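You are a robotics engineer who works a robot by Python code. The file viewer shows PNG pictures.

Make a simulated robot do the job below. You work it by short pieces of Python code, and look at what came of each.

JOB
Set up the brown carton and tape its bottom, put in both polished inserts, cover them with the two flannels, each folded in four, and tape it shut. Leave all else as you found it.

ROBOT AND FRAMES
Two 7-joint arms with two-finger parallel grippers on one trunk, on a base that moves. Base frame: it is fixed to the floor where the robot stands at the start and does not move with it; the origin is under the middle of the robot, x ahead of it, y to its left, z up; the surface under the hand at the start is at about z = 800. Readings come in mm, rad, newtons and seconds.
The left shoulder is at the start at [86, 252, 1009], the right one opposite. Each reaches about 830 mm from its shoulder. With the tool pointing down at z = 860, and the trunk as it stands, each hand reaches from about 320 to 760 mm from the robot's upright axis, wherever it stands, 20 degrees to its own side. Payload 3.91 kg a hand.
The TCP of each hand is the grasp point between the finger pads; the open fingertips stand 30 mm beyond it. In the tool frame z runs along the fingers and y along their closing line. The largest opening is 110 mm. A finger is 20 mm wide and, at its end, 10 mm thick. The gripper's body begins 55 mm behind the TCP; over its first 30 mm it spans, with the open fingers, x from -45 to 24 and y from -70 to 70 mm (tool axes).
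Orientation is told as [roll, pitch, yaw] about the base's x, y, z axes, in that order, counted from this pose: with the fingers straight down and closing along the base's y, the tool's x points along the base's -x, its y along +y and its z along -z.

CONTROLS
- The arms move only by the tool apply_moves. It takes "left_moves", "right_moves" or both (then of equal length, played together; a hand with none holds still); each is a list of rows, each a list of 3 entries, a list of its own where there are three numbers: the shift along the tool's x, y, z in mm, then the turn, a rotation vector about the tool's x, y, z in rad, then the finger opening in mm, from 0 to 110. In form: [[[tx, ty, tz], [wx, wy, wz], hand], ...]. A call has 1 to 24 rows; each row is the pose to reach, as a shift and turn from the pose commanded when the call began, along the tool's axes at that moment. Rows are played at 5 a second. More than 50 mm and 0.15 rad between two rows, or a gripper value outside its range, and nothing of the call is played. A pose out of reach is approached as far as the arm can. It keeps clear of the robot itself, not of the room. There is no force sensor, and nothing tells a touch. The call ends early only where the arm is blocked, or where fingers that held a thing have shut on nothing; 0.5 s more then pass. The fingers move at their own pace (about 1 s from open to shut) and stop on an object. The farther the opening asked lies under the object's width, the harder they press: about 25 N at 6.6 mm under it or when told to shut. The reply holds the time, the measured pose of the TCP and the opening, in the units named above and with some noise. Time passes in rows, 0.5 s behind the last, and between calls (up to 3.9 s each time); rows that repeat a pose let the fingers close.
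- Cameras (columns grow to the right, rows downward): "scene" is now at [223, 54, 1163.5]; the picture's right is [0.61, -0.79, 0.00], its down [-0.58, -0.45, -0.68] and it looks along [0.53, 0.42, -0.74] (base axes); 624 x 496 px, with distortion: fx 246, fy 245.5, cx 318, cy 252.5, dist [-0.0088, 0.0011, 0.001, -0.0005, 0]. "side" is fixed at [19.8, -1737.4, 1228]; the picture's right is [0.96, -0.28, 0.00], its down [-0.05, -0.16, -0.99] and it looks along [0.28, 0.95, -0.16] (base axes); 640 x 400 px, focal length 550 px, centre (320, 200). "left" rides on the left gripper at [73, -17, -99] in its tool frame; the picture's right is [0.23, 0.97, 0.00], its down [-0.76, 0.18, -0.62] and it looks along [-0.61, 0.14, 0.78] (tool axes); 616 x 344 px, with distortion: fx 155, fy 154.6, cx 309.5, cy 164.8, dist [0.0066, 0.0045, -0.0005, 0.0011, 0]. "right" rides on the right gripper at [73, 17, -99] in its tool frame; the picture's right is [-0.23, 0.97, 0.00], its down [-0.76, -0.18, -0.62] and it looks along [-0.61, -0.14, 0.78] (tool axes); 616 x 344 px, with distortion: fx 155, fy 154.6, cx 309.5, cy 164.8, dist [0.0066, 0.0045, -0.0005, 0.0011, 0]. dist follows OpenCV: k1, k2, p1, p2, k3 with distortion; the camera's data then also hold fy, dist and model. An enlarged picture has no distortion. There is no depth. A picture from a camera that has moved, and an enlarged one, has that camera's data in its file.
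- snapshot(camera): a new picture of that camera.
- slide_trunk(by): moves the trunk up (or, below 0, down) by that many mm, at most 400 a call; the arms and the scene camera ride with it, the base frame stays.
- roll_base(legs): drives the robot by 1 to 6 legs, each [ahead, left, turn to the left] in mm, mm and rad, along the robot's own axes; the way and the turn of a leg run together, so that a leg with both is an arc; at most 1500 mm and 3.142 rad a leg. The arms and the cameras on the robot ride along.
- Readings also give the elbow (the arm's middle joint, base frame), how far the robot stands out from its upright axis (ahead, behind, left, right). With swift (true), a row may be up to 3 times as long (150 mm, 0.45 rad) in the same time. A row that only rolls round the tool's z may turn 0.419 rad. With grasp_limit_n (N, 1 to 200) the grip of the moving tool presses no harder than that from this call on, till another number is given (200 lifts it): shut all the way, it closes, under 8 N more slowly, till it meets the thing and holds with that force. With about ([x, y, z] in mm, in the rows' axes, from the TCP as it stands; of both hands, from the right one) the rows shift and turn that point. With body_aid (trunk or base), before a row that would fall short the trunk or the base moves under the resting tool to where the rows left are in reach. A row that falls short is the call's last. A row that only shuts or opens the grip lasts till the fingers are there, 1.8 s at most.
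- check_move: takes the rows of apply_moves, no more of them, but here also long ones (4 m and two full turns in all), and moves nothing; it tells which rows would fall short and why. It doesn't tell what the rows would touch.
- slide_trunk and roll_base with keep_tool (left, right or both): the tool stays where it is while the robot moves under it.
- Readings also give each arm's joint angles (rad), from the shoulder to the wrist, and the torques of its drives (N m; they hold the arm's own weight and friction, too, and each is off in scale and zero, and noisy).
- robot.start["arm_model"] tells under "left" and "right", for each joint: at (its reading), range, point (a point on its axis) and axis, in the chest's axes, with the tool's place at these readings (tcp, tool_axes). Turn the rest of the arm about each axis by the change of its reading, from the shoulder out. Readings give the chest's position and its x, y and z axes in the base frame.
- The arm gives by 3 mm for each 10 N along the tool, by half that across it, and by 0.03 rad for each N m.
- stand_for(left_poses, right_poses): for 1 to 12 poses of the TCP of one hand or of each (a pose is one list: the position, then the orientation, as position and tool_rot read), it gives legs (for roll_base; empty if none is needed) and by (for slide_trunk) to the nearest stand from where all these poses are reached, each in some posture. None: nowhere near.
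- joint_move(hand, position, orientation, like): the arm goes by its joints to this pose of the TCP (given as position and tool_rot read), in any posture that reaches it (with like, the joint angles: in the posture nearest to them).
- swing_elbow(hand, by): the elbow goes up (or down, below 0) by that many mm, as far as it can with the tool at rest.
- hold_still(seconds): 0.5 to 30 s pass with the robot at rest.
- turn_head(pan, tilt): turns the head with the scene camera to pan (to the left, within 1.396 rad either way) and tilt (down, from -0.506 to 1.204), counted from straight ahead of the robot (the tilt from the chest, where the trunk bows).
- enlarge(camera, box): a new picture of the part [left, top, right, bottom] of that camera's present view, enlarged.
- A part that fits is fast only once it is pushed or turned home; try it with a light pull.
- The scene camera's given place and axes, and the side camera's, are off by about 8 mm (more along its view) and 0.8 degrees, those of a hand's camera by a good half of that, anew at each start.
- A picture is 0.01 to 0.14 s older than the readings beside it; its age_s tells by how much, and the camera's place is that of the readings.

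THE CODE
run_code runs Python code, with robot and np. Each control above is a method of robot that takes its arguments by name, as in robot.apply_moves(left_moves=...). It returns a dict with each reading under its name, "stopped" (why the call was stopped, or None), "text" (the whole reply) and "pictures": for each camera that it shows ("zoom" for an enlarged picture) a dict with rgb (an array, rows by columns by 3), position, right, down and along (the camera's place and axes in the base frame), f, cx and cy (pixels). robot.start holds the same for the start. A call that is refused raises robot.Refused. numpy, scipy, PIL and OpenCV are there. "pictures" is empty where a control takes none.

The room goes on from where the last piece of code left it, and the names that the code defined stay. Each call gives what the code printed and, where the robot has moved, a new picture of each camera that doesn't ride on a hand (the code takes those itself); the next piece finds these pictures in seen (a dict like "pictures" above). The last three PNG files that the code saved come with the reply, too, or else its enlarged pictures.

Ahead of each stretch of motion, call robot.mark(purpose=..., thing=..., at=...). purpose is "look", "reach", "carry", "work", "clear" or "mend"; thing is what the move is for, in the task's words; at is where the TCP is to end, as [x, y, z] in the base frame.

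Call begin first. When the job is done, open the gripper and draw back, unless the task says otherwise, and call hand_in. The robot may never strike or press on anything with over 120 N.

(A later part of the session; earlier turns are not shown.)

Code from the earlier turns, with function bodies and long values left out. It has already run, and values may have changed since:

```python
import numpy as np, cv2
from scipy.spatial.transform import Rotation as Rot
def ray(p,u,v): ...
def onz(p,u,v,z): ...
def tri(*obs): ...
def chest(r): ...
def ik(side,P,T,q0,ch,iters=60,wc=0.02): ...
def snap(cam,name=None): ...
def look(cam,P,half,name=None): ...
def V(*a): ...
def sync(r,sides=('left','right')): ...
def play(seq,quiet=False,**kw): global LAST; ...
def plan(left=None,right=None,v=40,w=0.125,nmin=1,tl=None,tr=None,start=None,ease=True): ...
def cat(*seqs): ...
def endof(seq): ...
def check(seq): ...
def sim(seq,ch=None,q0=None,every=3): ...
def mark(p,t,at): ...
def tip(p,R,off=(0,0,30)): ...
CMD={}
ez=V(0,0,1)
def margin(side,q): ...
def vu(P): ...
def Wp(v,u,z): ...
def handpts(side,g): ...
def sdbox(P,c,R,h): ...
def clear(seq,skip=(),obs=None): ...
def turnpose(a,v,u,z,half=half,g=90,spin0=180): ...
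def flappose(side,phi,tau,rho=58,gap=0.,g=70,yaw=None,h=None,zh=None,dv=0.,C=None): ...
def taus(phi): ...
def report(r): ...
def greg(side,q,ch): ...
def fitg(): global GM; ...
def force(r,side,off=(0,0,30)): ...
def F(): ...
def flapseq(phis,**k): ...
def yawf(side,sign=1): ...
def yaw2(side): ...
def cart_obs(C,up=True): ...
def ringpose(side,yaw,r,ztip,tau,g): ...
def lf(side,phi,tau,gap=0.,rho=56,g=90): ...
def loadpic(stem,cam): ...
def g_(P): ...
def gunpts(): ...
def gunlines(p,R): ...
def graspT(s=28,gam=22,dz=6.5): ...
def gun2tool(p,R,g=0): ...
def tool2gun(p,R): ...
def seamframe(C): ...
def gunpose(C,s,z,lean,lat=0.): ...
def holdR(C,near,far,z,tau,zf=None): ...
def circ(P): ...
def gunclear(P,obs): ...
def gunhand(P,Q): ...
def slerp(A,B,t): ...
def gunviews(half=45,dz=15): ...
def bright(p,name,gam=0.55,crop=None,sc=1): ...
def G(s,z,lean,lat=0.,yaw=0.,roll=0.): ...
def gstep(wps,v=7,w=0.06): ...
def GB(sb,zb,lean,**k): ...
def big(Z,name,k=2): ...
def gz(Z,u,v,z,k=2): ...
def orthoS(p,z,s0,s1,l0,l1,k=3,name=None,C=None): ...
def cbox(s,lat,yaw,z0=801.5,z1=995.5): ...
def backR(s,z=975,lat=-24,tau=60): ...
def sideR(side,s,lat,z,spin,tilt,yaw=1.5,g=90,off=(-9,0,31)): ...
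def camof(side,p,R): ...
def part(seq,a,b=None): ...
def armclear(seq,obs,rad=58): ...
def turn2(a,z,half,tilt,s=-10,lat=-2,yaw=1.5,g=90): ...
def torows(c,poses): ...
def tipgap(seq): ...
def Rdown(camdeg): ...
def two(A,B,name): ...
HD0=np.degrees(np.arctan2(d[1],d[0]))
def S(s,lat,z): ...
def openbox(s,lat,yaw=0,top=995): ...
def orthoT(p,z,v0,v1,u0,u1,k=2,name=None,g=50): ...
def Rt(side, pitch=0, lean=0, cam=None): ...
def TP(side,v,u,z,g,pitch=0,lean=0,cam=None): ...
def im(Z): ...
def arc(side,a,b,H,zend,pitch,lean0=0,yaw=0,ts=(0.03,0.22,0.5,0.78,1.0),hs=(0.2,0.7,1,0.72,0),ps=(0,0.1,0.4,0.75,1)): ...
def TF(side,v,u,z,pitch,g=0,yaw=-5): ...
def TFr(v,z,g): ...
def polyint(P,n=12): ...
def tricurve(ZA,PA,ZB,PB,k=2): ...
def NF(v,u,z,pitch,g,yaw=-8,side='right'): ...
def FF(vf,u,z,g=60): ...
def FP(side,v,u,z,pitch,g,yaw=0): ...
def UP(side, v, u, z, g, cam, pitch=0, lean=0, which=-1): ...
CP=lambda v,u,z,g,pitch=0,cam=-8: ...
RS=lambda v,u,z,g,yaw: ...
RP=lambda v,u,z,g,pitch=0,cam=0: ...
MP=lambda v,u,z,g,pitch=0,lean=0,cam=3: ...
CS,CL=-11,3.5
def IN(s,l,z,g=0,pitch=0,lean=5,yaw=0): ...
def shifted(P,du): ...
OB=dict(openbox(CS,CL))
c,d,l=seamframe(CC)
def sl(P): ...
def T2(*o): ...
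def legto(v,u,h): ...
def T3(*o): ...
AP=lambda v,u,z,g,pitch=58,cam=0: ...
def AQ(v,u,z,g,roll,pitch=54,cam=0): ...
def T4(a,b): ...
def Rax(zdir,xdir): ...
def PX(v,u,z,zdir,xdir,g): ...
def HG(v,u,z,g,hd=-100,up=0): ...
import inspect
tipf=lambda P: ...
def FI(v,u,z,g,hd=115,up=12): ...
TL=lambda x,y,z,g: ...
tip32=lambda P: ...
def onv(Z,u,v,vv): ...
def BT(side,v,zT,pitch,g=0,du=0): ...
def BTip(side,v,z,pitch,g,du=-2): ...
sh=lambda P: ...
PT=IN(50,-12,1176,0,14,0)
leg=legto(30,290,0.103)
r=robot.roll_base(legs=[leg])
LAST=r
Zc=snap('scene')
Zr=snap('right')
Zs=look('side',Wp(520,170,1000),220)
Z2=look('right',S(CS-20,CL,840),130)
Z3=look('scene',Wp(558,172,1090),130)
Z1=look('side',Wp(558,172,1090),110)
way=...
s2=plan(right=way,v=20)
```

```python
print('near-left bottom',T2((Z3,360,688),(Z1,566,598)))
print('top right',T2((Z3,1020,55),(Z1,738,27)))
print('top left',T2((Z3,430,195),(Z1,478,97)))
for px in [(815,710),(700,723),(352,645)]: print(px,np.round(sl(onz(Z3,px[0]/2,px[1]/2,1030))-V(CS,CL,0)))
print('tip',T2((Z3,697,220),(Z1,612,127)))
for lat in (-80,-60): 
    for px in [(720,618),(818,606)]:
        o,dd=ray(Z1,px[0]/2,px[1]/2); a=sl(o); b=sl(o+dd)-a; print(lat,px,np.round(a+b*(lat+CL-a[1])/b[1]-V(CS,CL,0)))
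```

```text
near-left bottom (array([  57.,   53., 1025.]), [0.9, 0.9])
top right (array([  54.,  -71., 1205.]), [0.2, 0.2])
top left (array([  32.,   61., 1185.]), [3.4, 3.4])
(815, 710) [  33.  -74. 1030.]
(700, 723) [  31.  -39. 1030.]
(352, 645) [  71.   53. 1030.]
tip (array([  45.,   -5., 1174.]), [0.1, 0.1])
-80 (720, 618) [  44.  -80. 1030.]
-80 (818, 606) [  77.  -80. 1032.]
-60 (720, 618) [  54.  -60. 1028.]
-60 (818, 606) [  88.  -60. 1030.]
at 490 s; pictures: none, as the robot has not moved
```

```python
way=[IN(62,-3,1100,0,12,0),IN(86,-2,1030,0,14,0),IN(96,-2,985,0,14,0),IN(95,-2,964,0,14,0),IN(78,-3,954,0,14,0),IN(50,-4,944,0,13,0),IN(20,-6,926,0,9,1),IN(-10,-8,901,0,4,3.5),IN(-34,-10,879,0,0,6),IN(-47,-11,865,0,-4,7.5)]
sA=plan(right=way[:4],v=28); sB=plan(right=way[4:],v=17,start=endof(sA))
clear(cat(sA,sB),obs=OB); armclear(cat(sA,sB),OB); check(cat(sA,sB))
mark('carry','blue flannel',way[-1][0])
r=play(sA)
Zr=snap('right'); big(Zr,'b.png')
Z3=look('scene',S(CS+40,CL,880),150); big(Z3,'c.png')
```

```text
right {'wf/f': (23, 7), 'wr/body': (13, 19), 'wn/body': (16, 19), 'wl/cam': (5, 19), 'wr/wrist': (13, 19)}
right arm {'wr': (5, 19), 'wn': (37, 19)}
right 20 every row is in reach
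rows 9
left at [ 455.3  553.5 1033.1] gap 15.0 dev [-0.4  0.7  0. ] rotdev [-1.8 -2.2 -1. ] q [2.42, 0.79, -1.89, 1.95, -1.38, 1.42, -0.47]
right at [568.3 242.1 995.7] gap 4.5 dev [-0.   1.   0.2] rotdev [-3.1 -0.5  0.1] q [2.31, 0.46, -1.9, 1.68, -1.56, 1.27, -0.45]
at 493 s; pictures: scene, side, b.png, c.png
```

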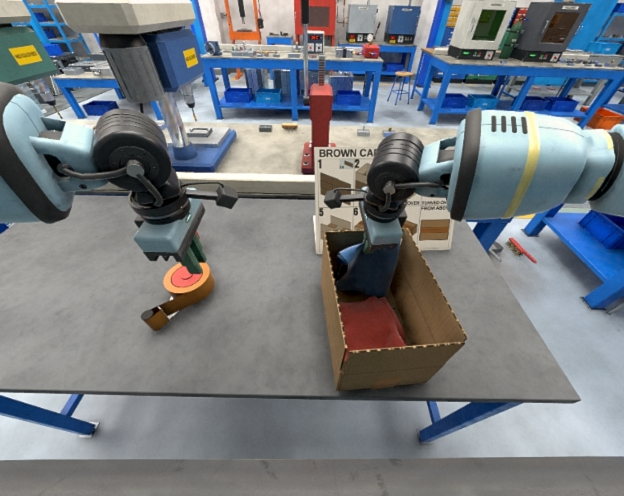

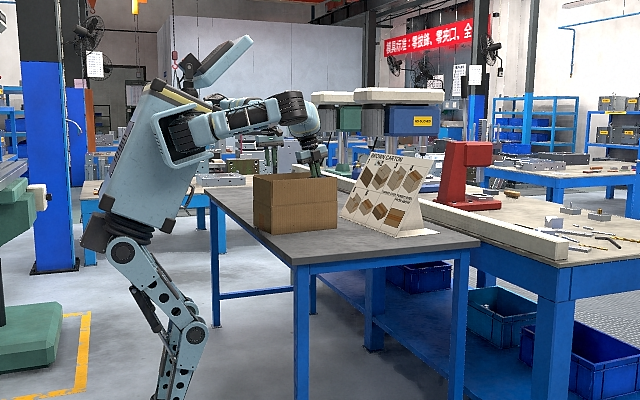

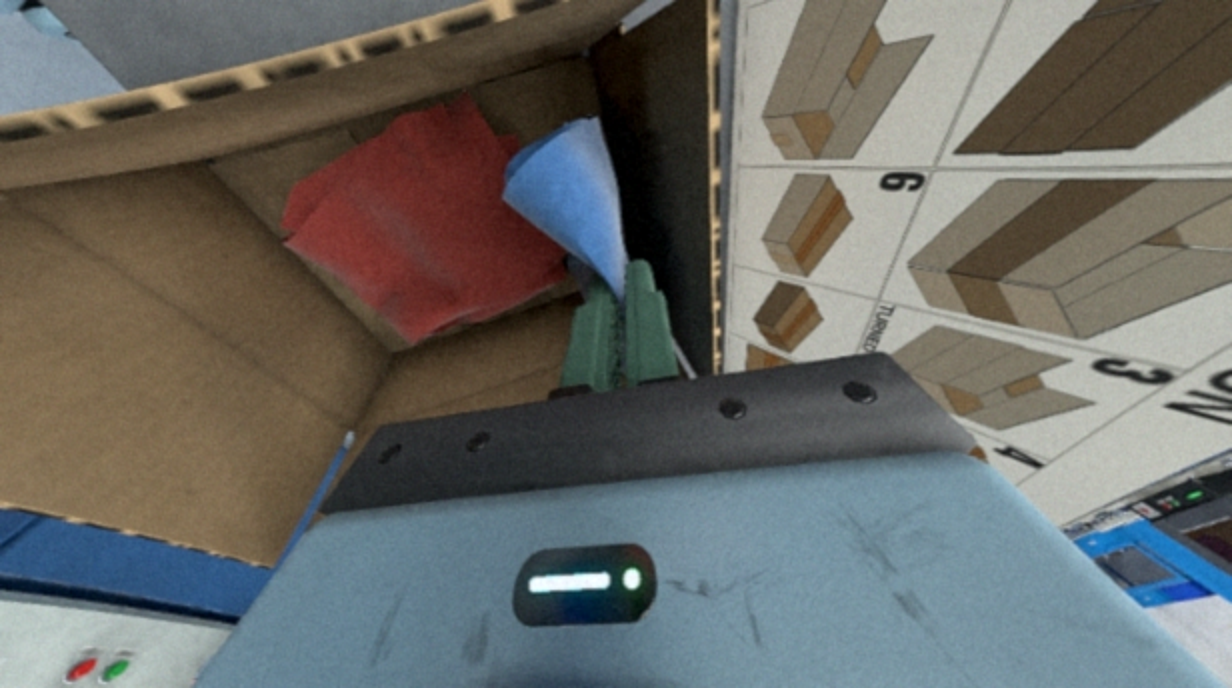

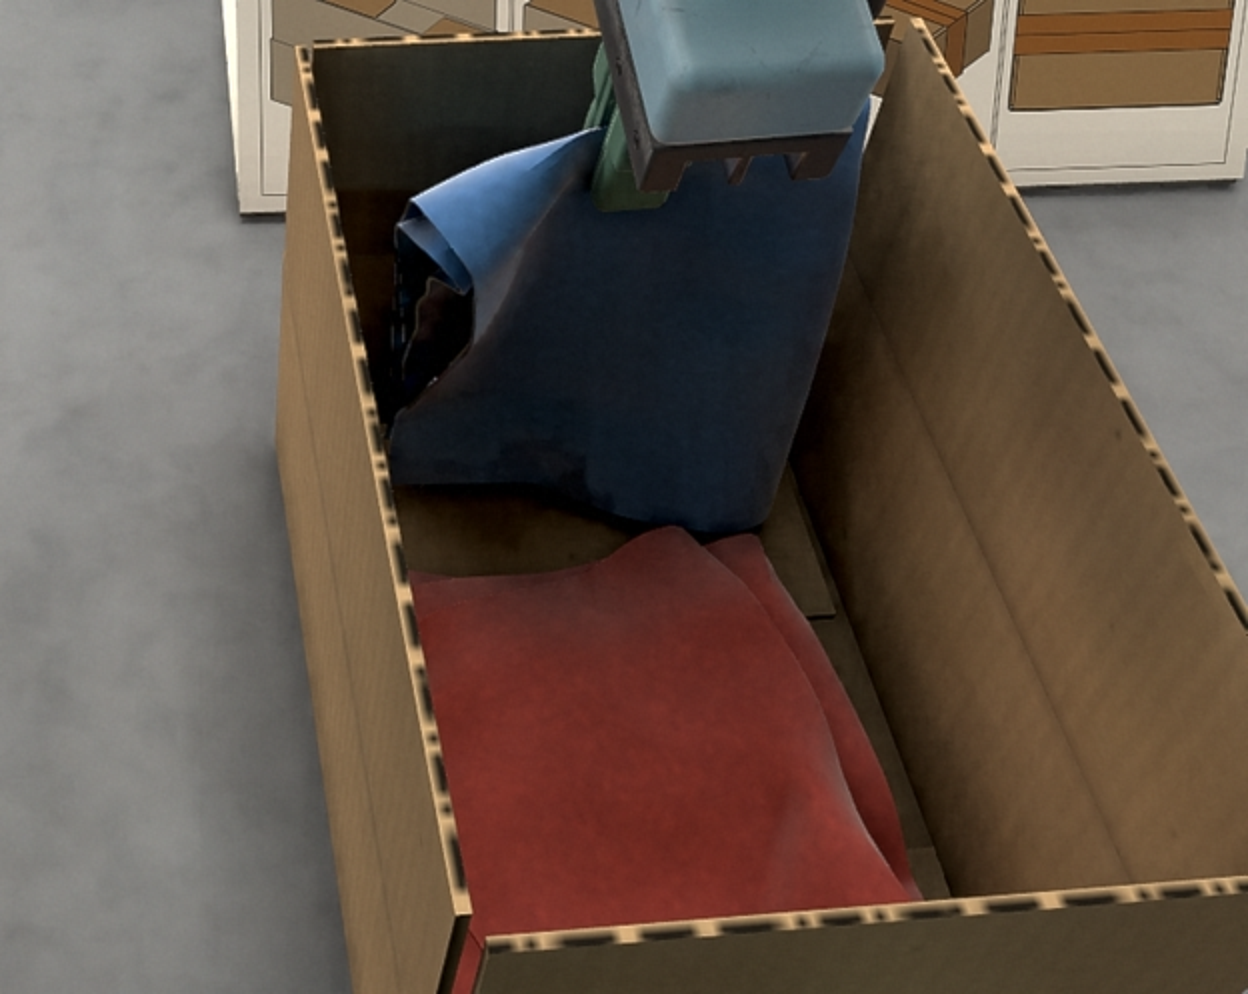

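```python
way2=[IN(90,-2,956,0,14,0),IN(74,-3,950,0,14,0),IN(50,-4,941,0,13,0),IN(20,-6,924,0,9,1),IN(-10,-8,900,0,4,3.5),IN(-34,-10,879,0,0,6),IN(-47,-11,865,0,-4,7.5)]
sB=plan(right=way2,v=16); clear(sB,obs=OB)
r=play(sB)
Zr=snap('right'); big(Zr,'b.png')
Z3=look('scene',S(CS+20,CL,880),170); big(Z3,'c.png')
```

```text
right {'wf/f': (29, 0), 'wr/body': (13, 11), 'wn/body': (16, 11), 'wl/cam': (5, 11), 'wr/wrist': (13, 11)}
rows 12
left at [ 455.4  553.6 1033. ] gap 15.0 dev [-0.3  0.8 -0.1] rotdev [-1.8 -2.2 -1. ] q [2.42, 0.79, -1.89, 1.95, -1.38, 1.42, -0.47]
right at [441.2 202.  897. ] gap 4.5 dev [-0.3  1.3 -0.1] rotdev [3.5 0.8 0.4] q [2.13, 0.68, -1.95, 2.01, -1.5, 1.15, -0.39]
at 496 s; pictures: scene, side, b.png, c.png
```

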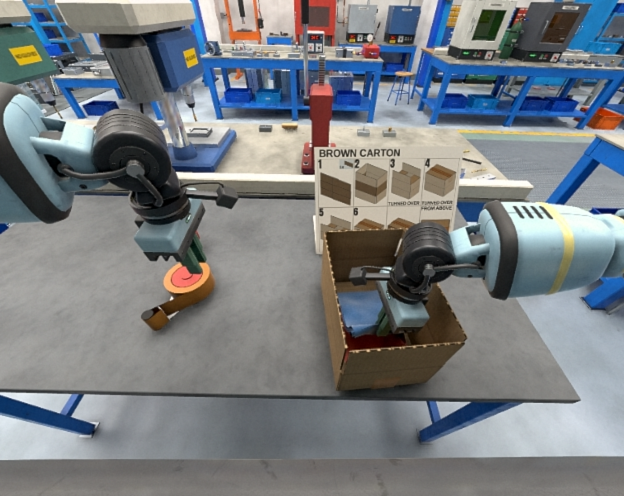

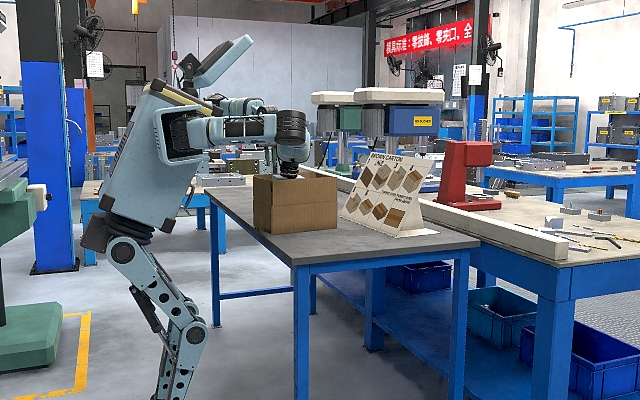

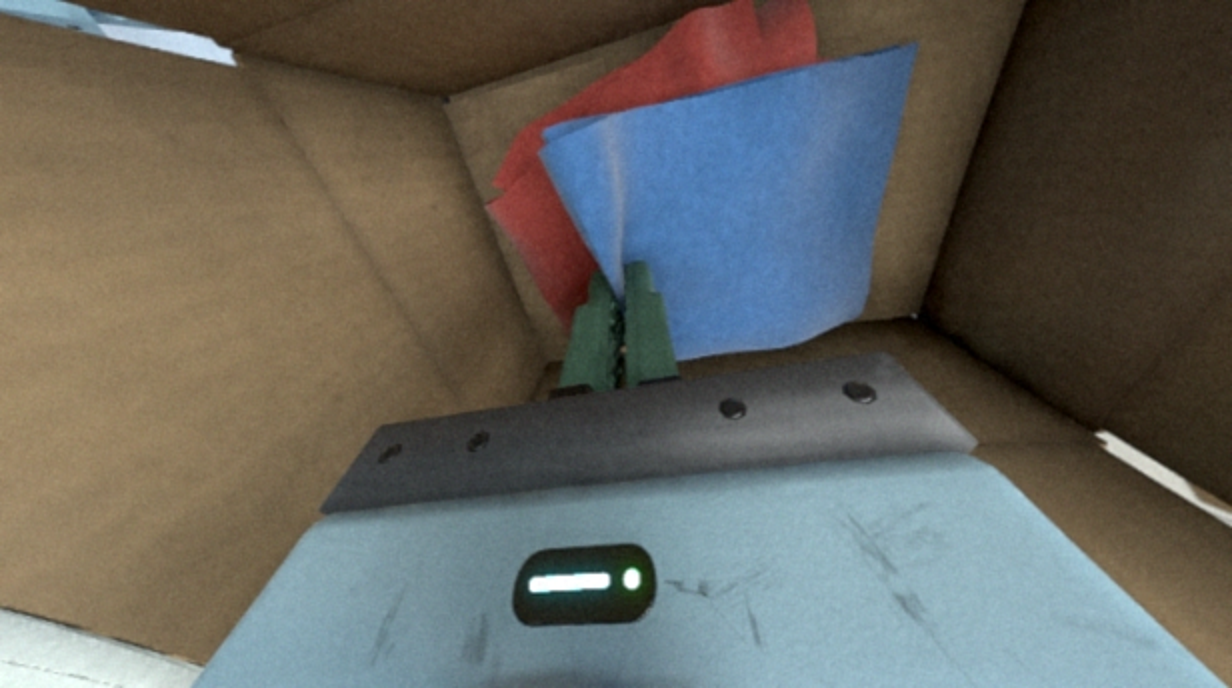

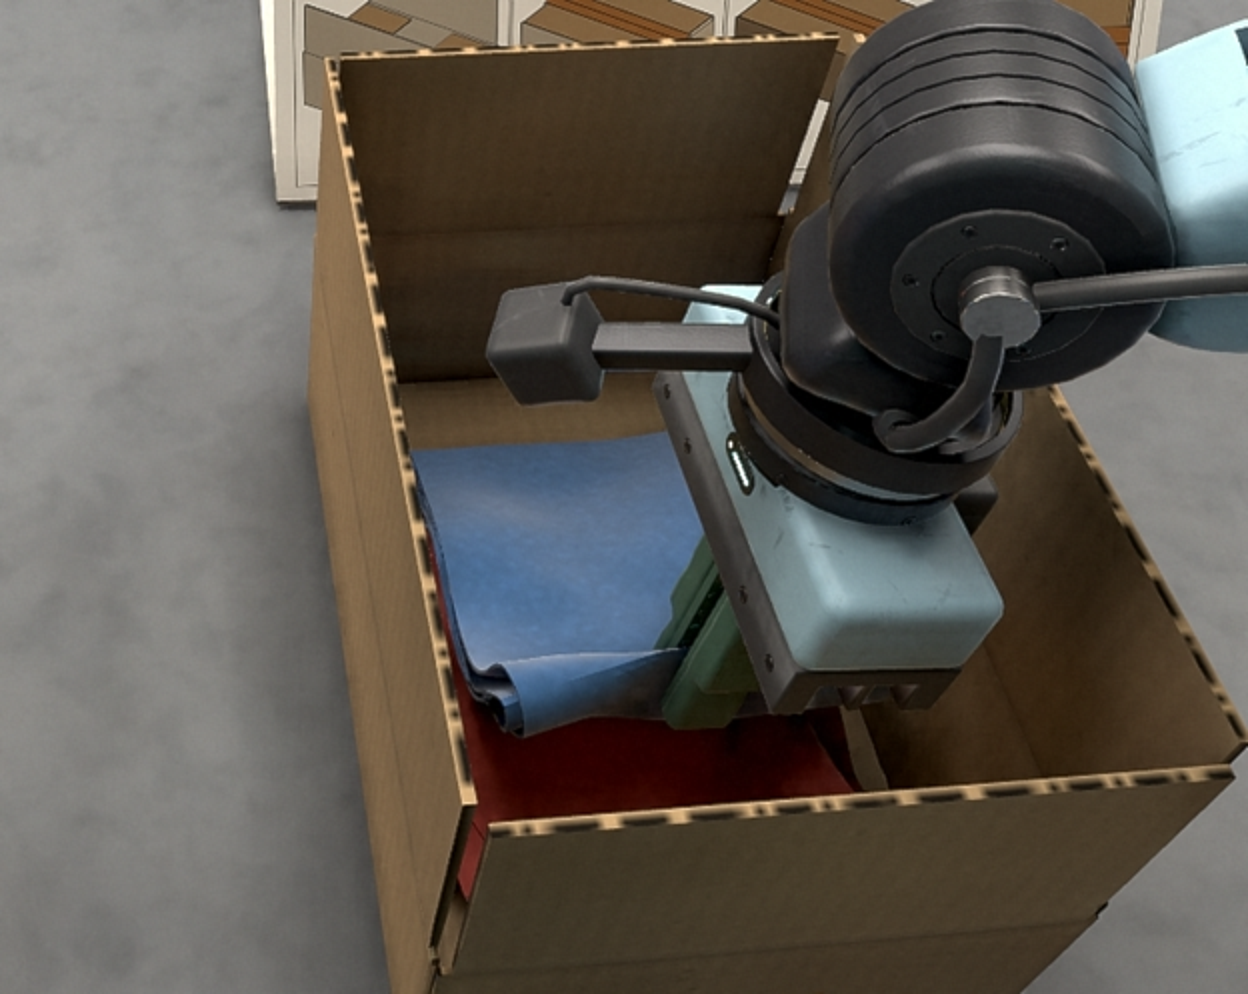

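```python
mark('clear','blue flannel',IN(0,-20,1030)[0])
P=IN(-49,-11,865,30,-4,7.5); P2=IN(-51,-11,866,62,-4,7.5)
r=play({'right':[P,P2,P2,P2]})
Zr=snap('right'); big(Zr,'b.png')
Z3=look('scene',S(CS-20,CL,860),150); big(Z3,'c.png')
```

```text
rows 4
left at [ 455.3  553.4 1033. ] gap 15.0 dev [-0.4  0.6 -0.1] rotdev [-1.8 -2.2 -1. ] q [2.42, 0.79, -1.89, 1.95, -1.38, 1.42, -0.47]
right at [437.1 200.7 897.9] gap 62.0 dev [-0.4  0.8 -0.2] rotdev [-1.  -2.2 -0.9] q [2.14, 0.68, -1.95, 2.02, -1.5, 1.15, -0.37]
at 497 s; pictures: scene, side, b.png, c.png
```

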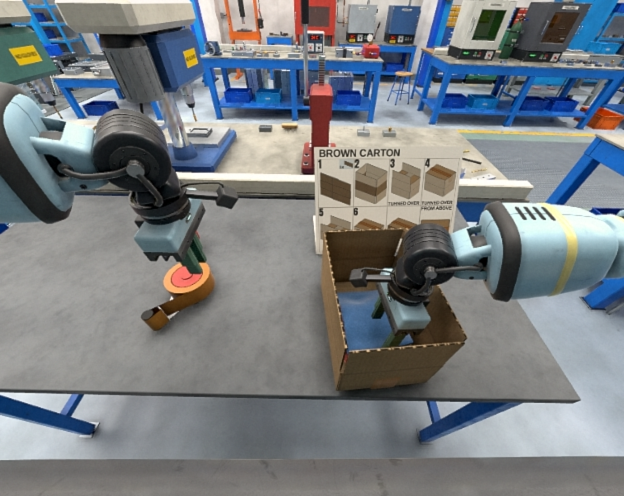

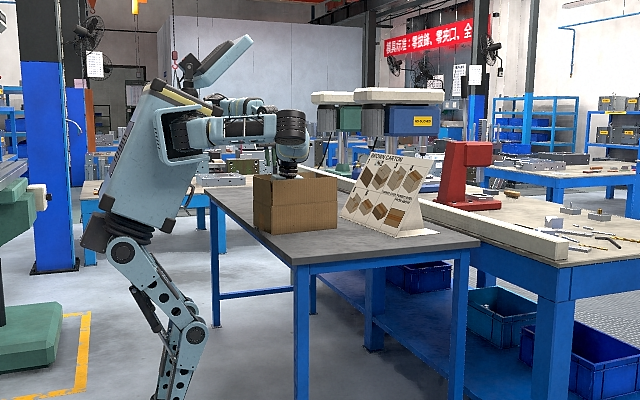

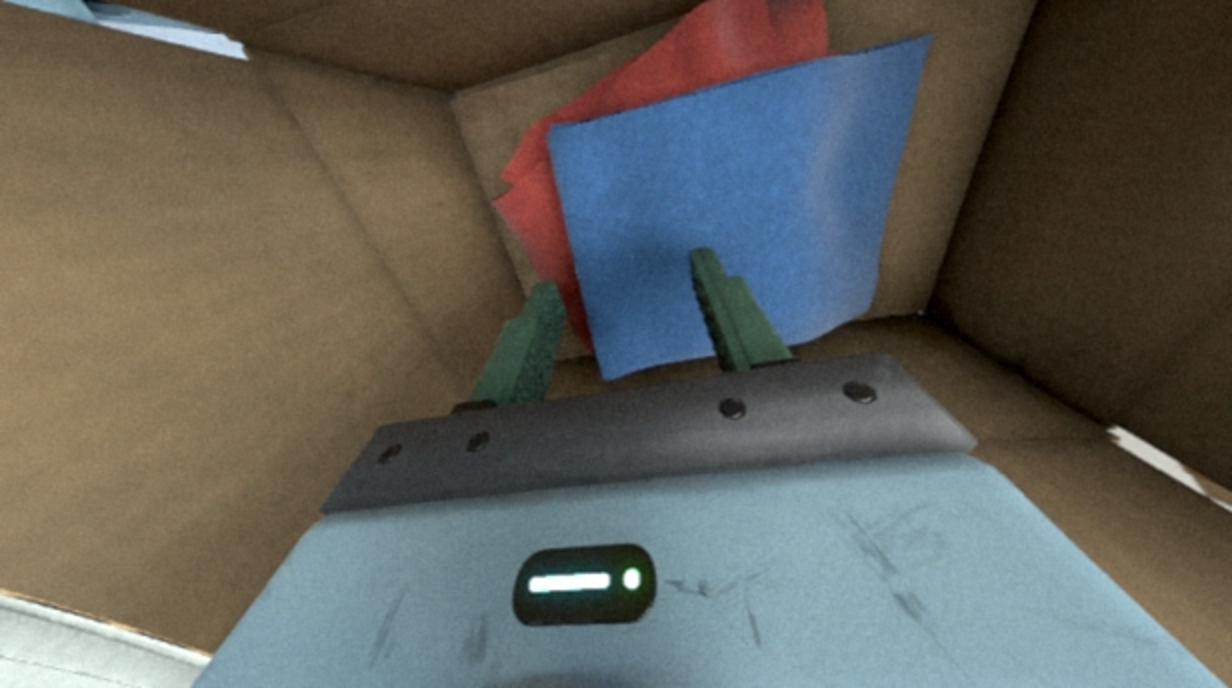

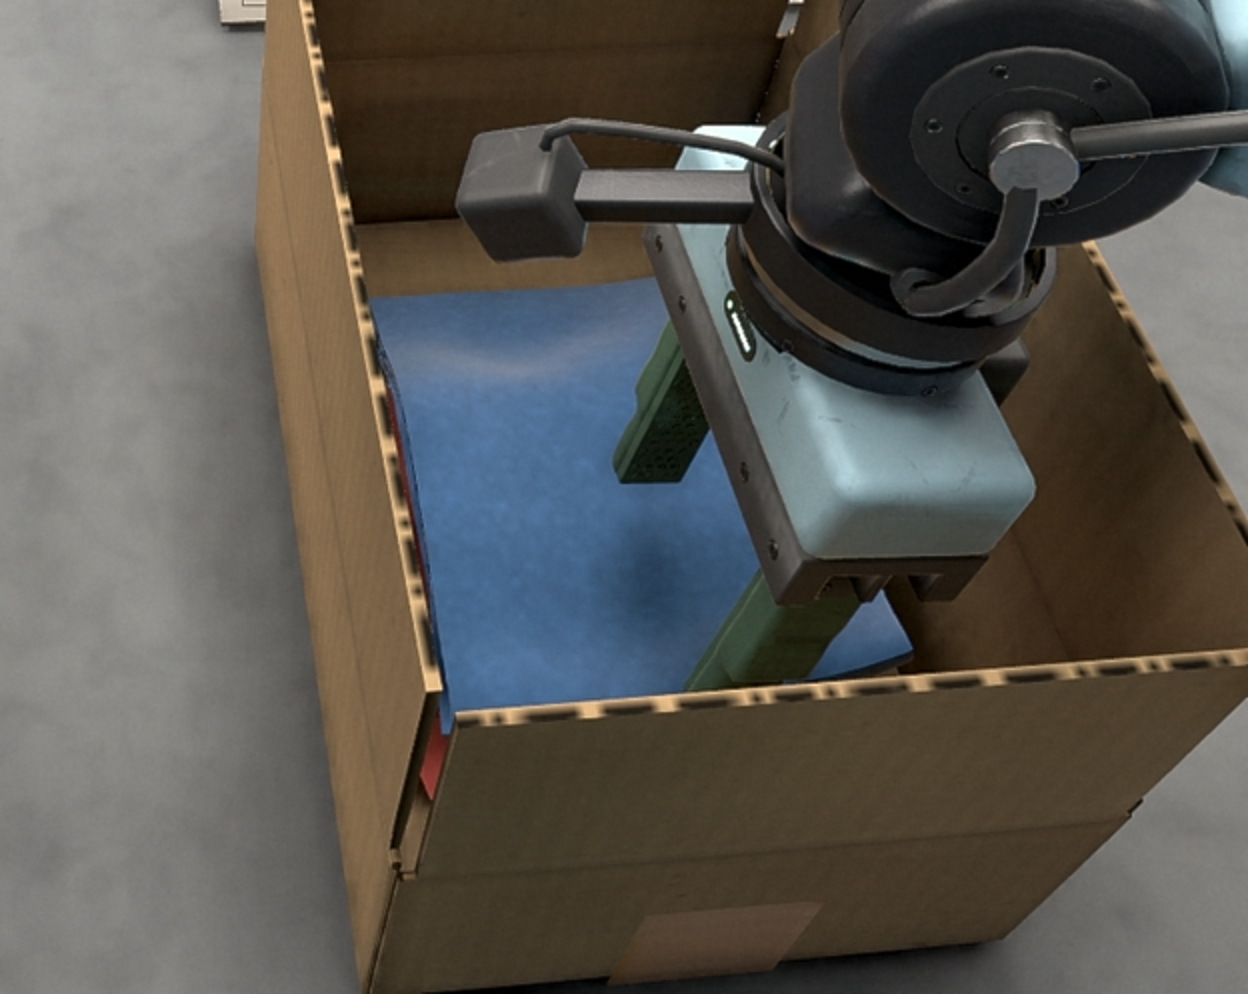

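```python
print('blue near-right corner',T2((Z3,912,652),(Zr,604,380)))
print('blue far-left',T2((Z3,374,300),(Zr,930,36)))
print('blue near-left',T2((Z3,446,732),(Zr,550,125)))
names=[k for k,v in globals().items() if not k.startswith('_') and not callable(v) and not inspect.ismodule(v)]
print(names)
for k in ('CC','HD0','kw','PARK','PARKED','GRASP_P','GRASP_R','PIN','top','TOP','c','d','l'):
    if k in globals(): print(k,globals()[k])
```

```text
blue near-right corner (array([-74., -69., 863.]), [1.4, 1.4])
blue far-left (array([101.,  55., 799.]), [0.3, 0.3])
blue near-left (array([-73.,  61., 829.]), [0.9, 0.9])
['robot', 'seen', 'k', 'v', 'r', 'lib', 'R0', 'S0', 'L0', 'Rr0', 'D0', 'Zs1', 'Zs2', 'Zd1', 'Zl1', 'Zr1', 'Zr2', 'obs', 'o', 'cams', 'names', 'res', 'x0', 'sol', 'i', 'c', 'PT', 'n', 'CAL0', 'Gs', 'Gr', 'Gd', 'Gs2', 'Gr2', 'Cd', 'cl', 'cr', 'Za', 'Zb', 'kin', 'AM', 'ch', 's', 'P', 'T', 'pts', 'axs', 'mv', 'CALC', 'CMD', 'LAST', 'PSI', 'W0', 'ev', 'ey', 'ez', 'C', 'ch1', 'st', 'RL', 'yaw', 'RRt', 'seq', 'S1', 'L1', 'R1', 'FL', 'FR', 'RR', 'pl', 'pr', 'foldL', 'foldR', 'pl1', 'pr1', 'Wc', 'th0', 'PR0', 'PL0', 'EL0', 'ths', 'Z', 'P0', 'uv', 'Zc', 'p', 'R', 'SH', 'L1p', 'TIP0', 'vR', 'H0u', 'H0z', 'Rs', 'Ls', 't', 'tl', 'tp', 's1', 'RLh', 's2', 'nm', 'm', 'q', 'el', 'e_', 'PLn', 'RLn', 'up', 'pL', 'er', 'q0', 'qLlike', 'seqR', 'col', 'OBS', 'bl', 'br', 'tl_', 'bx', 'by', 'bn', 'RLp', 'half', 'uc0', 'CC', 'phis', 'Lc', 'Rc', 'L_', 'R_', 'LOG', 'chA', 'chB', 'FREE', 'WJ', 'GM', 'dz', 'a', 'b', 'P1', 'P2', 'nl', 'nr', 'fr', 'wp', 'YL', 'cn', 'ct', 'd', 'Lg', 'gun', 'G0p', 'G0R', 'ROLL', 'BLADE', 'HB', 'HD', 'GT', 'Cc', 'ch2', 'pg', 'z', 'ln', 'pt', 'l', 'g', 'h0', 'wps', 'D', 'c0', 'path', 'dv', 'du', 'PRE', 'pre0', 'sL', 'hA', 'hB', 'Zg', 'HOLD', 'Zs', 'Zf', 'raw',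 'ro', 'hub', 'rim', 'rc', 'rr', 'bt', 'hb', 'hd', 'G1R', 'GHOME', 'GLR', 'GL', 'pgc', 'GRASP_P', 'GRASP_R', 'Zg0', 'Zg1', 'gp', 'Lh', 'gp_', 'gR_', 's_', 'd_', 'Pr', 'off', 'Pp', 'Zb2', 'Zs3', 'sf', 'sn', 'mid', 'yw', 'dvu', 'cen', 'SN', 'A', 'hp', 'full', 'gap', 'B', 'B2', 'S_', 'mR', 'Rz_', 'SF', 'rest', 'kw', 'FLc', 'FRc', 'Zn', 'PIN', 'lk', 'CC2', 'Rz2', 'lines', 'ps', 'Z1', 'Z2', 'Z3', 'u', 'TR', 'PIN2', 'Zbefore', 'out', 'I', 'ob', 'tau', 'near', 'far', 'zf', 'H', 'gp2', 'W1', 'W2', 'W3', 'W4', 'T1', 'G0', 'Rg', 'PARK', 'R_0', 'LW', 'RW', 'FT', 'cm', 'Zt', 'gpk', 'gRk', 'dn', 'PO', 'go_', 'A_', 'Z_', 'TI', 'TW', 'tseq', 'o2', 'a_', 'PARKED', 'tt', 'NH', 'CU', 'SI', 'Lm', 'ZL', 'ZR', 'GLp', 'GRp', 'HD0', 'RLi', 'RRi', 'RT', 'hl', 'hr', 'b0', 'ZA', 'ZB', 'ZC', 'ZD', 'ra', 'rb', 'ZB2', 'X', 'edgeA', 'best', 'o_', 'dd', 'W', 'z_', 'Wr', 'Wl', 'ZA2', 'ZS', 'pts_', 'rows', 'fn', 'sc', 'r_', 'Zl', 'Zr', 'px', 'Zl2', 'Zside', 'y', 'cam', 'PA', 'PB', 'py', 'Z4', 'Z5', 'CS', 'CL', 'DU', 'ch0', 'pre', 'seq1', 'seq2', 'OB', 'PL', 'PR', 'Pq', 'Zl3', 'Zr3', 'Zl4', 'Zr4', 'C_', 'PL2', 'Ar', 'e1', 'e2', 'HP', 'Zd2', 'xd', 'Pg', 'nrm', 'X_', 'HP2', 'sy', 'sx', 'Gc', 'tgt', 'P3', 'x', 'ims', 'p0', 'R0_', 'TAB', 'vv', 'BG', 'L', 'Rr', 's3', 'UM', 'leg', 'DSH', 'way', 's2r', 'lat', 'sA', 'sB', 'way2']
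CC {'v': np.float64(513.5901939731843), 'u': np.float64(174.33791595761824), 'yaw': np.float64(95.91507962928385), 'zh': 990.0, 'hl': 130.5, 'hw': 91.0}
HD0 11.515079629283852
kw {'lat': -3, 'yaw': 1.3}
PARK [array([622.8, 719.2, 842. ]), array([[ 0.9,  0.2,  0.3],
       [ 0.2, -1. ,  0.1],
       [ 0.3,  0. , -1. ]]), 0]
PARKED (array([620.9, 721.2, 841.3]), array([[ 0.9,  0.2,  0.2],
       [ 0.2, -1. ,  0.1],
       [ 0.3, -0. , -1. ]]))
GRASP_P [854.2 574.9 840.7]
GRASP_R [[ 0.9  0.2  0.3]
 [ 0.2 -1.   0.1]
 [ 0.3  0.  -1. ]]
PIN [array([ 519.7,  148.2, 1019.4]), array([[-0.1,  1. , -0.1],
       [ 0.7,  0.2,  0.7],
       [ 0.7,  0. , -0.7]]), 90]
c [494.1 223.6   0. ]
d [1.  0.2 0. ]
l [-0.2  1.   0. ]
at 497 s; pictures: none, as the robot has not moved
```

```python
from scipy.spatial import cKDTree
OFF={'left':V(-13.5,-5,0),'right':V(-11,3.5,0)}
ZH=903.
def SR(side,pitch=0,lean=0,cam=None):
    cam=(-90 if side=='left' else 90) if cam is None else cam
    return Rot.from_rotvec(d*np.radians(lean)).as_matrix()@Rot.from_rotvec(-l*np.radians(pitch)).as_matrix()@Rdown(HD0+cam)
def SA(side,s,lat,z): return S(s+OFF[side][0],lat+OFF[side][1],z)
def SP(side,s,lat,z,g=0,pitch=0,lean=0,cam=None):
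    R=SR(side,pitch,lean,cam); return [tip(SA(side,s,lat,z),R,(0,0,32.5)),R,g]
def shortf(side,phi,rho,gap=0.,pit=12,lean=0,lat=14):
    sg=-1 if side=='left' else 1; f=np.radians(phi)
    e=V(-sg*np.sin(f),0,np.cos(f)); n=V(sg*np.cos(f),0,np.sin(f))
    R=SR(side,-sg*pit,sg*lean); nw=d*n[0]+ez*n[2]; y=R[:,1]*np.tanh(6*(R[:,1]@nw))
    X=V(sg*129.5,-sg*lat,ZH)+e*rho+n*(2+gap)
    return [tip(SA(side,*X)+y*9.5,R,(0,0,32.5)),R,0]
def arms(seq,q0=None,ch=None):
    ch=ch or chest(LAST); Q={s:np.array((q0 or {}).get(s,LAST[s+'_joint angles'])) for s in('left','right')}; n=len(next(iter(seq.values()))); best=(1e9,)
    for i in range(n):
        O={}
        for s in Q:
            p,R,g=seq[s][i] if s in seq else CMD[s]
            Q[s],e1,e2,pts=ik(s,p,R,Q[s],ch,iters=25)
            O[s]={'up':(np.linspace(pts[1],pts[3],8),55),'fore':(np.linspace(pts[3],pts[5],10),58),'hand':(np.concatenate(list(handpts(s,g).values()))[::3]@R.T+p,0)}
        for a,(A,ra) in O['left'].items():
            for b,(B,rb) in O['right'].items():
                m=cKDTree(A).query(B)[0].min()-ra-rb
                if m<best[0]: best=(round(float(m)),i,a,b)
    print('arm-arm',best); return Q
Rpre=[SP('right',-44,-12,905,55,-2,6),SP('right',-15,-13,968,30,0,3),SP('right',55,-14,1022,0,-3,0),SP('right',130,-14,1028,0,-10,0),shortf('right',0,98,14),shortf('right',0,74,8)]
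Lpre=[SP('left',-25,300,1003,12,6,0),SP('left',-60,250,1008,6,8,0),SP('left',-125,175,1008,0,10,0),SP('left',-162,85,1000,0,12,0),shortf('left',0,84,16,lat=28),shortf('left',0,74,8)]
tt=[1,2.2,4,5.6,6.8,7.6]
sA=plan(left=Lpre,right=Rpre,tl=tt,tr=tt,v=36)
prof=[(0,74,0,0),(15,74,0,0),(35,73,0,0),(55,71,0,1),(75,68,0,3),(95,63,0,5),(115,57,0,6),(132,52,0,6)]
sB=plan(left=[shortf('left',a,b,g_,lean=le) for a,b,g_,le in prof],right=[shortf('right',a,b,g_,lean=le) for a,b,g_,le in prof],start=endof(sA),v=14,tl=[0.5,1.5,2.7,3.9,5.1,6.2,7.2,8],tr=[0.5,1.5,2.7,3.9,5.1,6.2,7.2,8])
print(len(sA['left']),len(sB['left']))
clear(sA,obs=OB); q=sim(sA,every=5); arms(sA)
OBL={k:OB[k] for k in('wl','wr','board')}
clear(sB,obs=OBL); sim(sB,q0=q,every=6); arms(sB,q)
check(cat(sA,sB))
```

```text
14 13
left {'wl/f': (20, 9), 'wn/f': (10, 13)}
right {'wf/f': (8, 13), 'wn/f': (33, 0), 'wr/body': (15, 0), 'wn/body': (12, 0), 'wl/cam': (11, 0), 'wr/wrist': (16, 0)}
hand-hand 42 4
left 0 p [ 439.  542. 1033.] err 0 0.00 [2.39, 0.8, -1.83, 2.02, -1.41, 1.45, -0.37] elbow [ 246.  792. 1243.] wrist [ 422.  539. 1223.]
left 5 p [ 349.  416. 1040.] err 0 0.00 [2.31, 0.52, -1.62, 2.27, -1.44, 1.52, 0.26] elbow [ 308.  718. 1247.] wrist [ 321.  411. 1228.]
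left 10 p [ 300.  261. 1031.] err 0 0.00 [2.34, -0.03, -1.59, 2.08, -1.46, 1.51, 0.62] elbow [ 351.  544. 1264.] wrist [ 261.  253. 1217.]
left 13 p [ 327.  199. 1007.] err 0 0.00 [2.3, -0.2, -1.65, 1.83, -1.51, 1.48, 0.53] elbow [ 351.  488. 1246.] wrist [ 288.  191. 1193.]
right 0 p [438. 200. 906.] err 0 0.00 [2.11, 0.69, -1.89, 2.03, -1.51, 1.2, -0.37] elbow [ 384. -112. 1175.] wrist [ 453.  178. 1094.]
right 5 p [ 494.  212. 1027.] err 0 0.00 [2.21, 0.61, -1.64, 1.82, -1.37, 1.54, -0.45] elbow [ 393.  -85. 1212.] wrist [ 497.  206. 1217.]
right 10 p [ 621.  239. 1060.] err 0 0.00 [2.19, 0.2, -1.65, 0.89, -1.3, 1.8, -0.96] elbow [ 420.   47. 1216.] wrist [ 654.  246. 1247.]
right 13 p [ 638.  242. 1007.] err 0 0.00 [2.1, 0.12, -1.68, 0.72, -1.33, 1.77, -1.06] elbow [ 423.   74. 1185.] wrist [ 677.  250. 1193.]
arm-arm (-27, 12, 'hand', 'up')
left {'wl/body': (24, 12), 'wr/cam': (4, 12), 'wl/wrist': (24, 12)}
right {'wr/body': (15, 12), 'wl/cam': (3, 12), 'wr/wrist': (16, 12)}
hand-hand 20 9
left 0 p [ 335.  200. 1007.] err 0 0.00 [2.29, -0.19, -1.65, 1.81, -1.51, 1.47, 0.51] elbow [ 352.  491. 1245.] wrist [ 296.  192. 1193.]
left 6 p [400. 215. 965.] err 0 0.00 [2.19, -0.12, -1.74, 1.7, -1.63, 1.4, 0.35] elbow [ 363.  516. 1210.] wrist [ 360.  213. 1151.]
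left 12 p [393. 216. 903.] err 0 0.00 [2.04, -0.09, -1.8, 1.76, -1.82, 1.32, 0.43] elbow [ 369.  527. 1160.] wrist [ 351.  227. 1088.]
right 0 p [ 630.  241. 1007.] err 0 0.00 [2.11, 0.16, -1.67, 0.81, -1.33, 1.76, -1.01] elbow [ 424.   60. 1186.] wrist [ 668.  248. 1193.]
right 6 p [565. 226. 965.] err 0 0.00 [2.06, 0.4, -1.67, 1.31, -1.33, 1.62, -0.76] elbow [ 419.  -17. 1170.] wrist [ 605.  228. 1151.]
right 12 p [571. 225. 903.] err 0 0.00 [1.93, 0.4, -1.66, 1.26, -1.38, 1.52, -0.83] elbow [ 418.  -20. 1130.] wrist [ 614.  214. 1088.]
arm-arm (-18, 0, 'hand', 'up')
left 27 left hand would fall short: row 15, 16, 17, 18, 19, 20, 21, 22, 23, 24 (row 15: the arm would meet the other arm; short by 3.0 mm and 0.0 rad; another posture of the arm reaches the last pose; with body_aid the robot looks for a place from which the rows are in reach)
right 27 every row is in reach
at 497 s; pictures: scene, side
```

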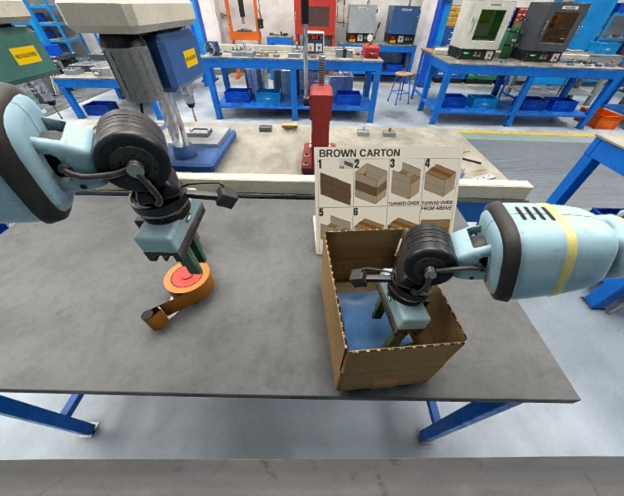

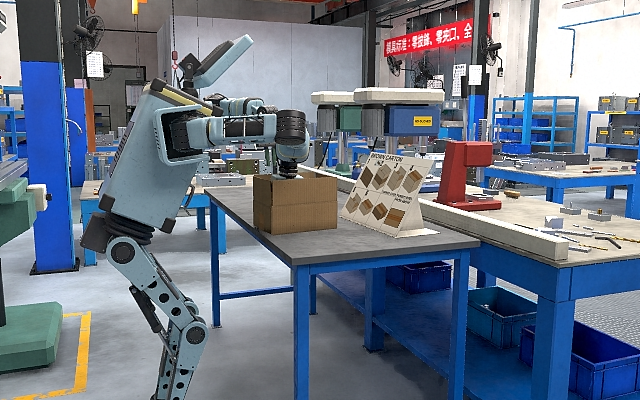

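```python
def shortf(side,phi,rho,gap=0.,pit=12,lean=0,lat=14):
    sg=-1 if side=='left' else 1; f=np.radians(phi)
    e=V(-sg*np.sin(f),0,np.cos(f)); n=V(sg*np.cos(f),0,np.sin(f))
    R=SR(side,-sg*pit,sg*lean,0 if side=='left' else 90); nw=d*n[0]+ez*n[2]; a=R[:,0 if side=='left' else 1]; y=a*np.tanh(6*(a@nw))
    X=V(sg*129.5,-sg*lat,ZH)+e*rho+n*(2+gap)
    return [tip(SA(side,*X)+y*9.5,R,(0,0,32.5)),R,0]
Lpre=[SP('left',-25,305,1003,12,6,0,-85),SP('left',-60,262,1008,6,7,0,-68),SP('left',-125,190,1008,0,8,0,-42),SP('left',-162,95,1000,0,9,0,-16),shortf('left',0,84,16,9,lat=34),shortf('left',0,74,8,9,lat=20)]
Rpre=[SP('right',-44,-12,905,55,-2,6),SP('right',-15,-13,968,30,0,3),SP('right',55,-14,1022,0,-3,0),SP('right',130,-16,1028,0,-6,0),shortf('right',0,98,14,8,lat=18),shortf('right',0,74,8,8,lat=18)]
sA=plan(left=Lpre,right=Rpre,tl=tt,tr=tt,v=36)
# phi, rho, left pitch, left lat, right pitch, right lean
prof=[(0,74,9,18,8,0),(15,74,10,14,8,0),(35,73,11,9,9,0),(55,71,13,5,10,1),(75,68,15,2,11,3),(95,63,16,0,12,5),(115,57,16,0,12,6),(132,52,16,0,12,6)]
t8=[0.5,1.5,2.7,3.9,5.1,6.2,7.2,8]
sB=plan(left=[shortf('left',p[0],p[1],0,p[2],0,p[3]) for p in prof],right=[shortf('right',p[0],p[1],0,p[4],p[5],17) for p in prof],start=endof(sA),v=14,tl=t8,tr=t8)
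print(len(sA['left']),len(sB['left']))
clear(sA,obs=OB); q=sim(sA,every=50); arms(sA)
clear(sB,obs=OBL); sim(sB,q0=q,every=60); arms(sB,q)
print(LAST['right_elbow'] if 'right_elbow' in LAST else [k for k in LAST if 'elbow' in k]); print(ik('right',*CMD['right'][:2],np.array(LAST['right_joint angles']),chest(LAST))[3][:6])
```

```text
16 13
left {'wl/f': (23, 11), 'wn/f': (10, 15)}
right {'wf/f': (7, 15), 'wn/f': (33, 0), 'wr/body': (15, 0), 'wn/body': (12, 0), 'wl/cam': (11, 0), 'wr/wrist': (16, 0)}
hand-hand 57 5
left 0 p [ 437.  542. 1033.] err 0 0.00 [2.39, 0.8, -1.83, 2.02, -1.41, 1.45, -0.36] elbow [ 245.  793. 1244.] wrist [ 420.  539. 1223.]
left 15 p [ 327.  205. 1008.] err 0 0.00 [2.31, -0.17, -1.66, 1.83, -1.45, 1.44, 2.07] elbow [ 351.  498. 1251.] wrist [ 298.  199. 1195.]
right 0 p [438. 200. 906.] err 0 0.00 [2.11, 0.69, -1.89, 2.03, -1.51, 1.2, -0.36] elbow [ 384. -112. 1176.] wrist [ 453.  178. 1095.]
right 15 p [ 637.  238. 1008.] err 0 0.00 [2.11, 0.2, -1.67, 0.88, -1.36, 1.7, -0.98] elbow [ 424.   48. 1189.] wrist [ 662.  243. 1196.]
arm-arm (40, 14, 'fore', 'up')
left {'wl/body': (25, 7), 'wr/body': (9, 9)}
right {'wr/body': (13, 12), 'wl/cam': (6, 12), 'wr/wrist': (13, 12)}
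hand-hand 6 9
left 0 p [ 335.  205. 1008.] err 0 0.00 [2.31, -0.17, -1.66, 1.8, -1.45, 1.44, 2.04] elbow [ 352.  499. 1249.] wrist [ 306.  199. 1195.]
left 12 p [394. 198. 904.] err 0 0.00 [2.06, -0.21, -1.82, 1.65, -1.8, 1.41, 2.0] elbow [ 363.  485. 1166.] wrist [ 343.  188. 1086.]
right 0 p [ 628.  237. 1008.] err 0 0.00 [2.12, 0.23, -1.67, 0.95, -1.36, 1.69, -0.94] elbow [ 424.   38. 1190.] wrist [ 654.  243. 1196.]
right 12 p [572. 222. 903.] err 0 0.00 [1.93, 0.41, -1.66, 1.26, -1.38, 1.52, -0.84] elbow [ 417.  -23. 1130.] wrist [ 615.  211. 1088.]
arm-arm (17, 9, 'hand', 'hand')
[385.9, -108.0, 1181.1]
[[  83.5  116.8 1156. ]
 [  91.3   47.2 1156. ]
 [ 174.4   -7.7 1162.9]
 [ 384.6 -112.2 1171.1]
 [ 426.7  -22.8 1142.7]
 [ 453.1  176.6 1086.2]]
at 497 s; pictures: none, as the robot has not moved
```

```python
Lpre=[SP('left',-25,305,1003,12,6,0,-85),SP('left',-60,262,1006,6,7,0,-68),SP('left',-125,190,1002,0,8,0,-42),SP('left',-164,95,988,0,9,0,-16),shortf('left',0,68,16,9,lat=34),shortf('left',0,58,8,9,lat=20)]
Rpre=[SP('right',-44,-12,905,55,-2,6),SP('right',-15,-13,968,30,0,3),SP('right',55,-14,1022,0,-3,0),SP('right',130,-16,1026,0,-6,0),shortf('right',0,92,15,9,lat=18),shortf('right',0,58,9,10,lat=18)]
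tt=[1,2.2,4,5.6,6.8,7.9]
sA=plan(left=Lpre,right=Rpre,tl=tt,tr=tt,v=36)
prof=[(0,58,9,18,10,0),(15,58,10,14,10,0),(35,57,12,10,10,0),(55,56,15,6,11,1),(75,55,18,4,12,3),(95,54,19,3,13,5),(115,53,18,3,13,6),(132,52,17,3,12,6)]
mkB=lambda st:plan(left=[shortf('left',p[0],p[1],0,p[2],0,p[3]) for p in prof],right=[shortf('right',p[0],p[1],0,p[4],p[5],17) for p in prof],start=st,v=13,tl=t8,tr=t8)
sB=mkB(endof(sA))
clear(sA,obs=OB); q=arms(sA); clear(sB,obs=OBL); arms(sB,q)
mark('reach','short top flaps',Rpre[-1][0])
r=play(sA)
Zr=snap('right'); big(Zr,'b.png'); Zl=snap('left'); big(Zl,'a.png')
Z1=look('side',S(CS,CL,930),150); big(Z1,'c.png')
```

```text
left {'wl/f': (23, 12), 'wn/f': (10, 16)}
right {'wf/f': (8, 16), 'wn/f': (33, 0), 'wr/body': (15, 0), 'wn/body': (12, 0), 'wl/cam': (11, 0), 'wr/wrist': (16, 0)}
hand-hand 56 5
arm-arm (31, 15, 'fore', 'up')
left {'wl/body': (23, 6), 'wr/body': (12, 9)}
right {'wr/body': (13, 11), 'wl/cam': (6, 11), 'wr/wrist': (13, 11)}
hand-hand 32 8
arm-arm (34, 8, 'hand', 'hand')
rows 17
left at [326.7 205.6 992.4] gap 0.0 dev [-0.3  0.7  0.8] rotdev [-0.6  3.  -1.4] q [2.36, -0.18, -1.74, 1.83, -1.42, 1.33, 2.07]
right at [638.1 238.8 991.6] gap 0.0 dev [-0.5  0.5  0.2] rotdev [-3.2 -4.3  2.8] q [2.14, 0.15, -1.84, 0.81, -1.21, 1.64, -1.04]
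at 501 s; pictures: scene, side, b.png, a.png, c.png
```

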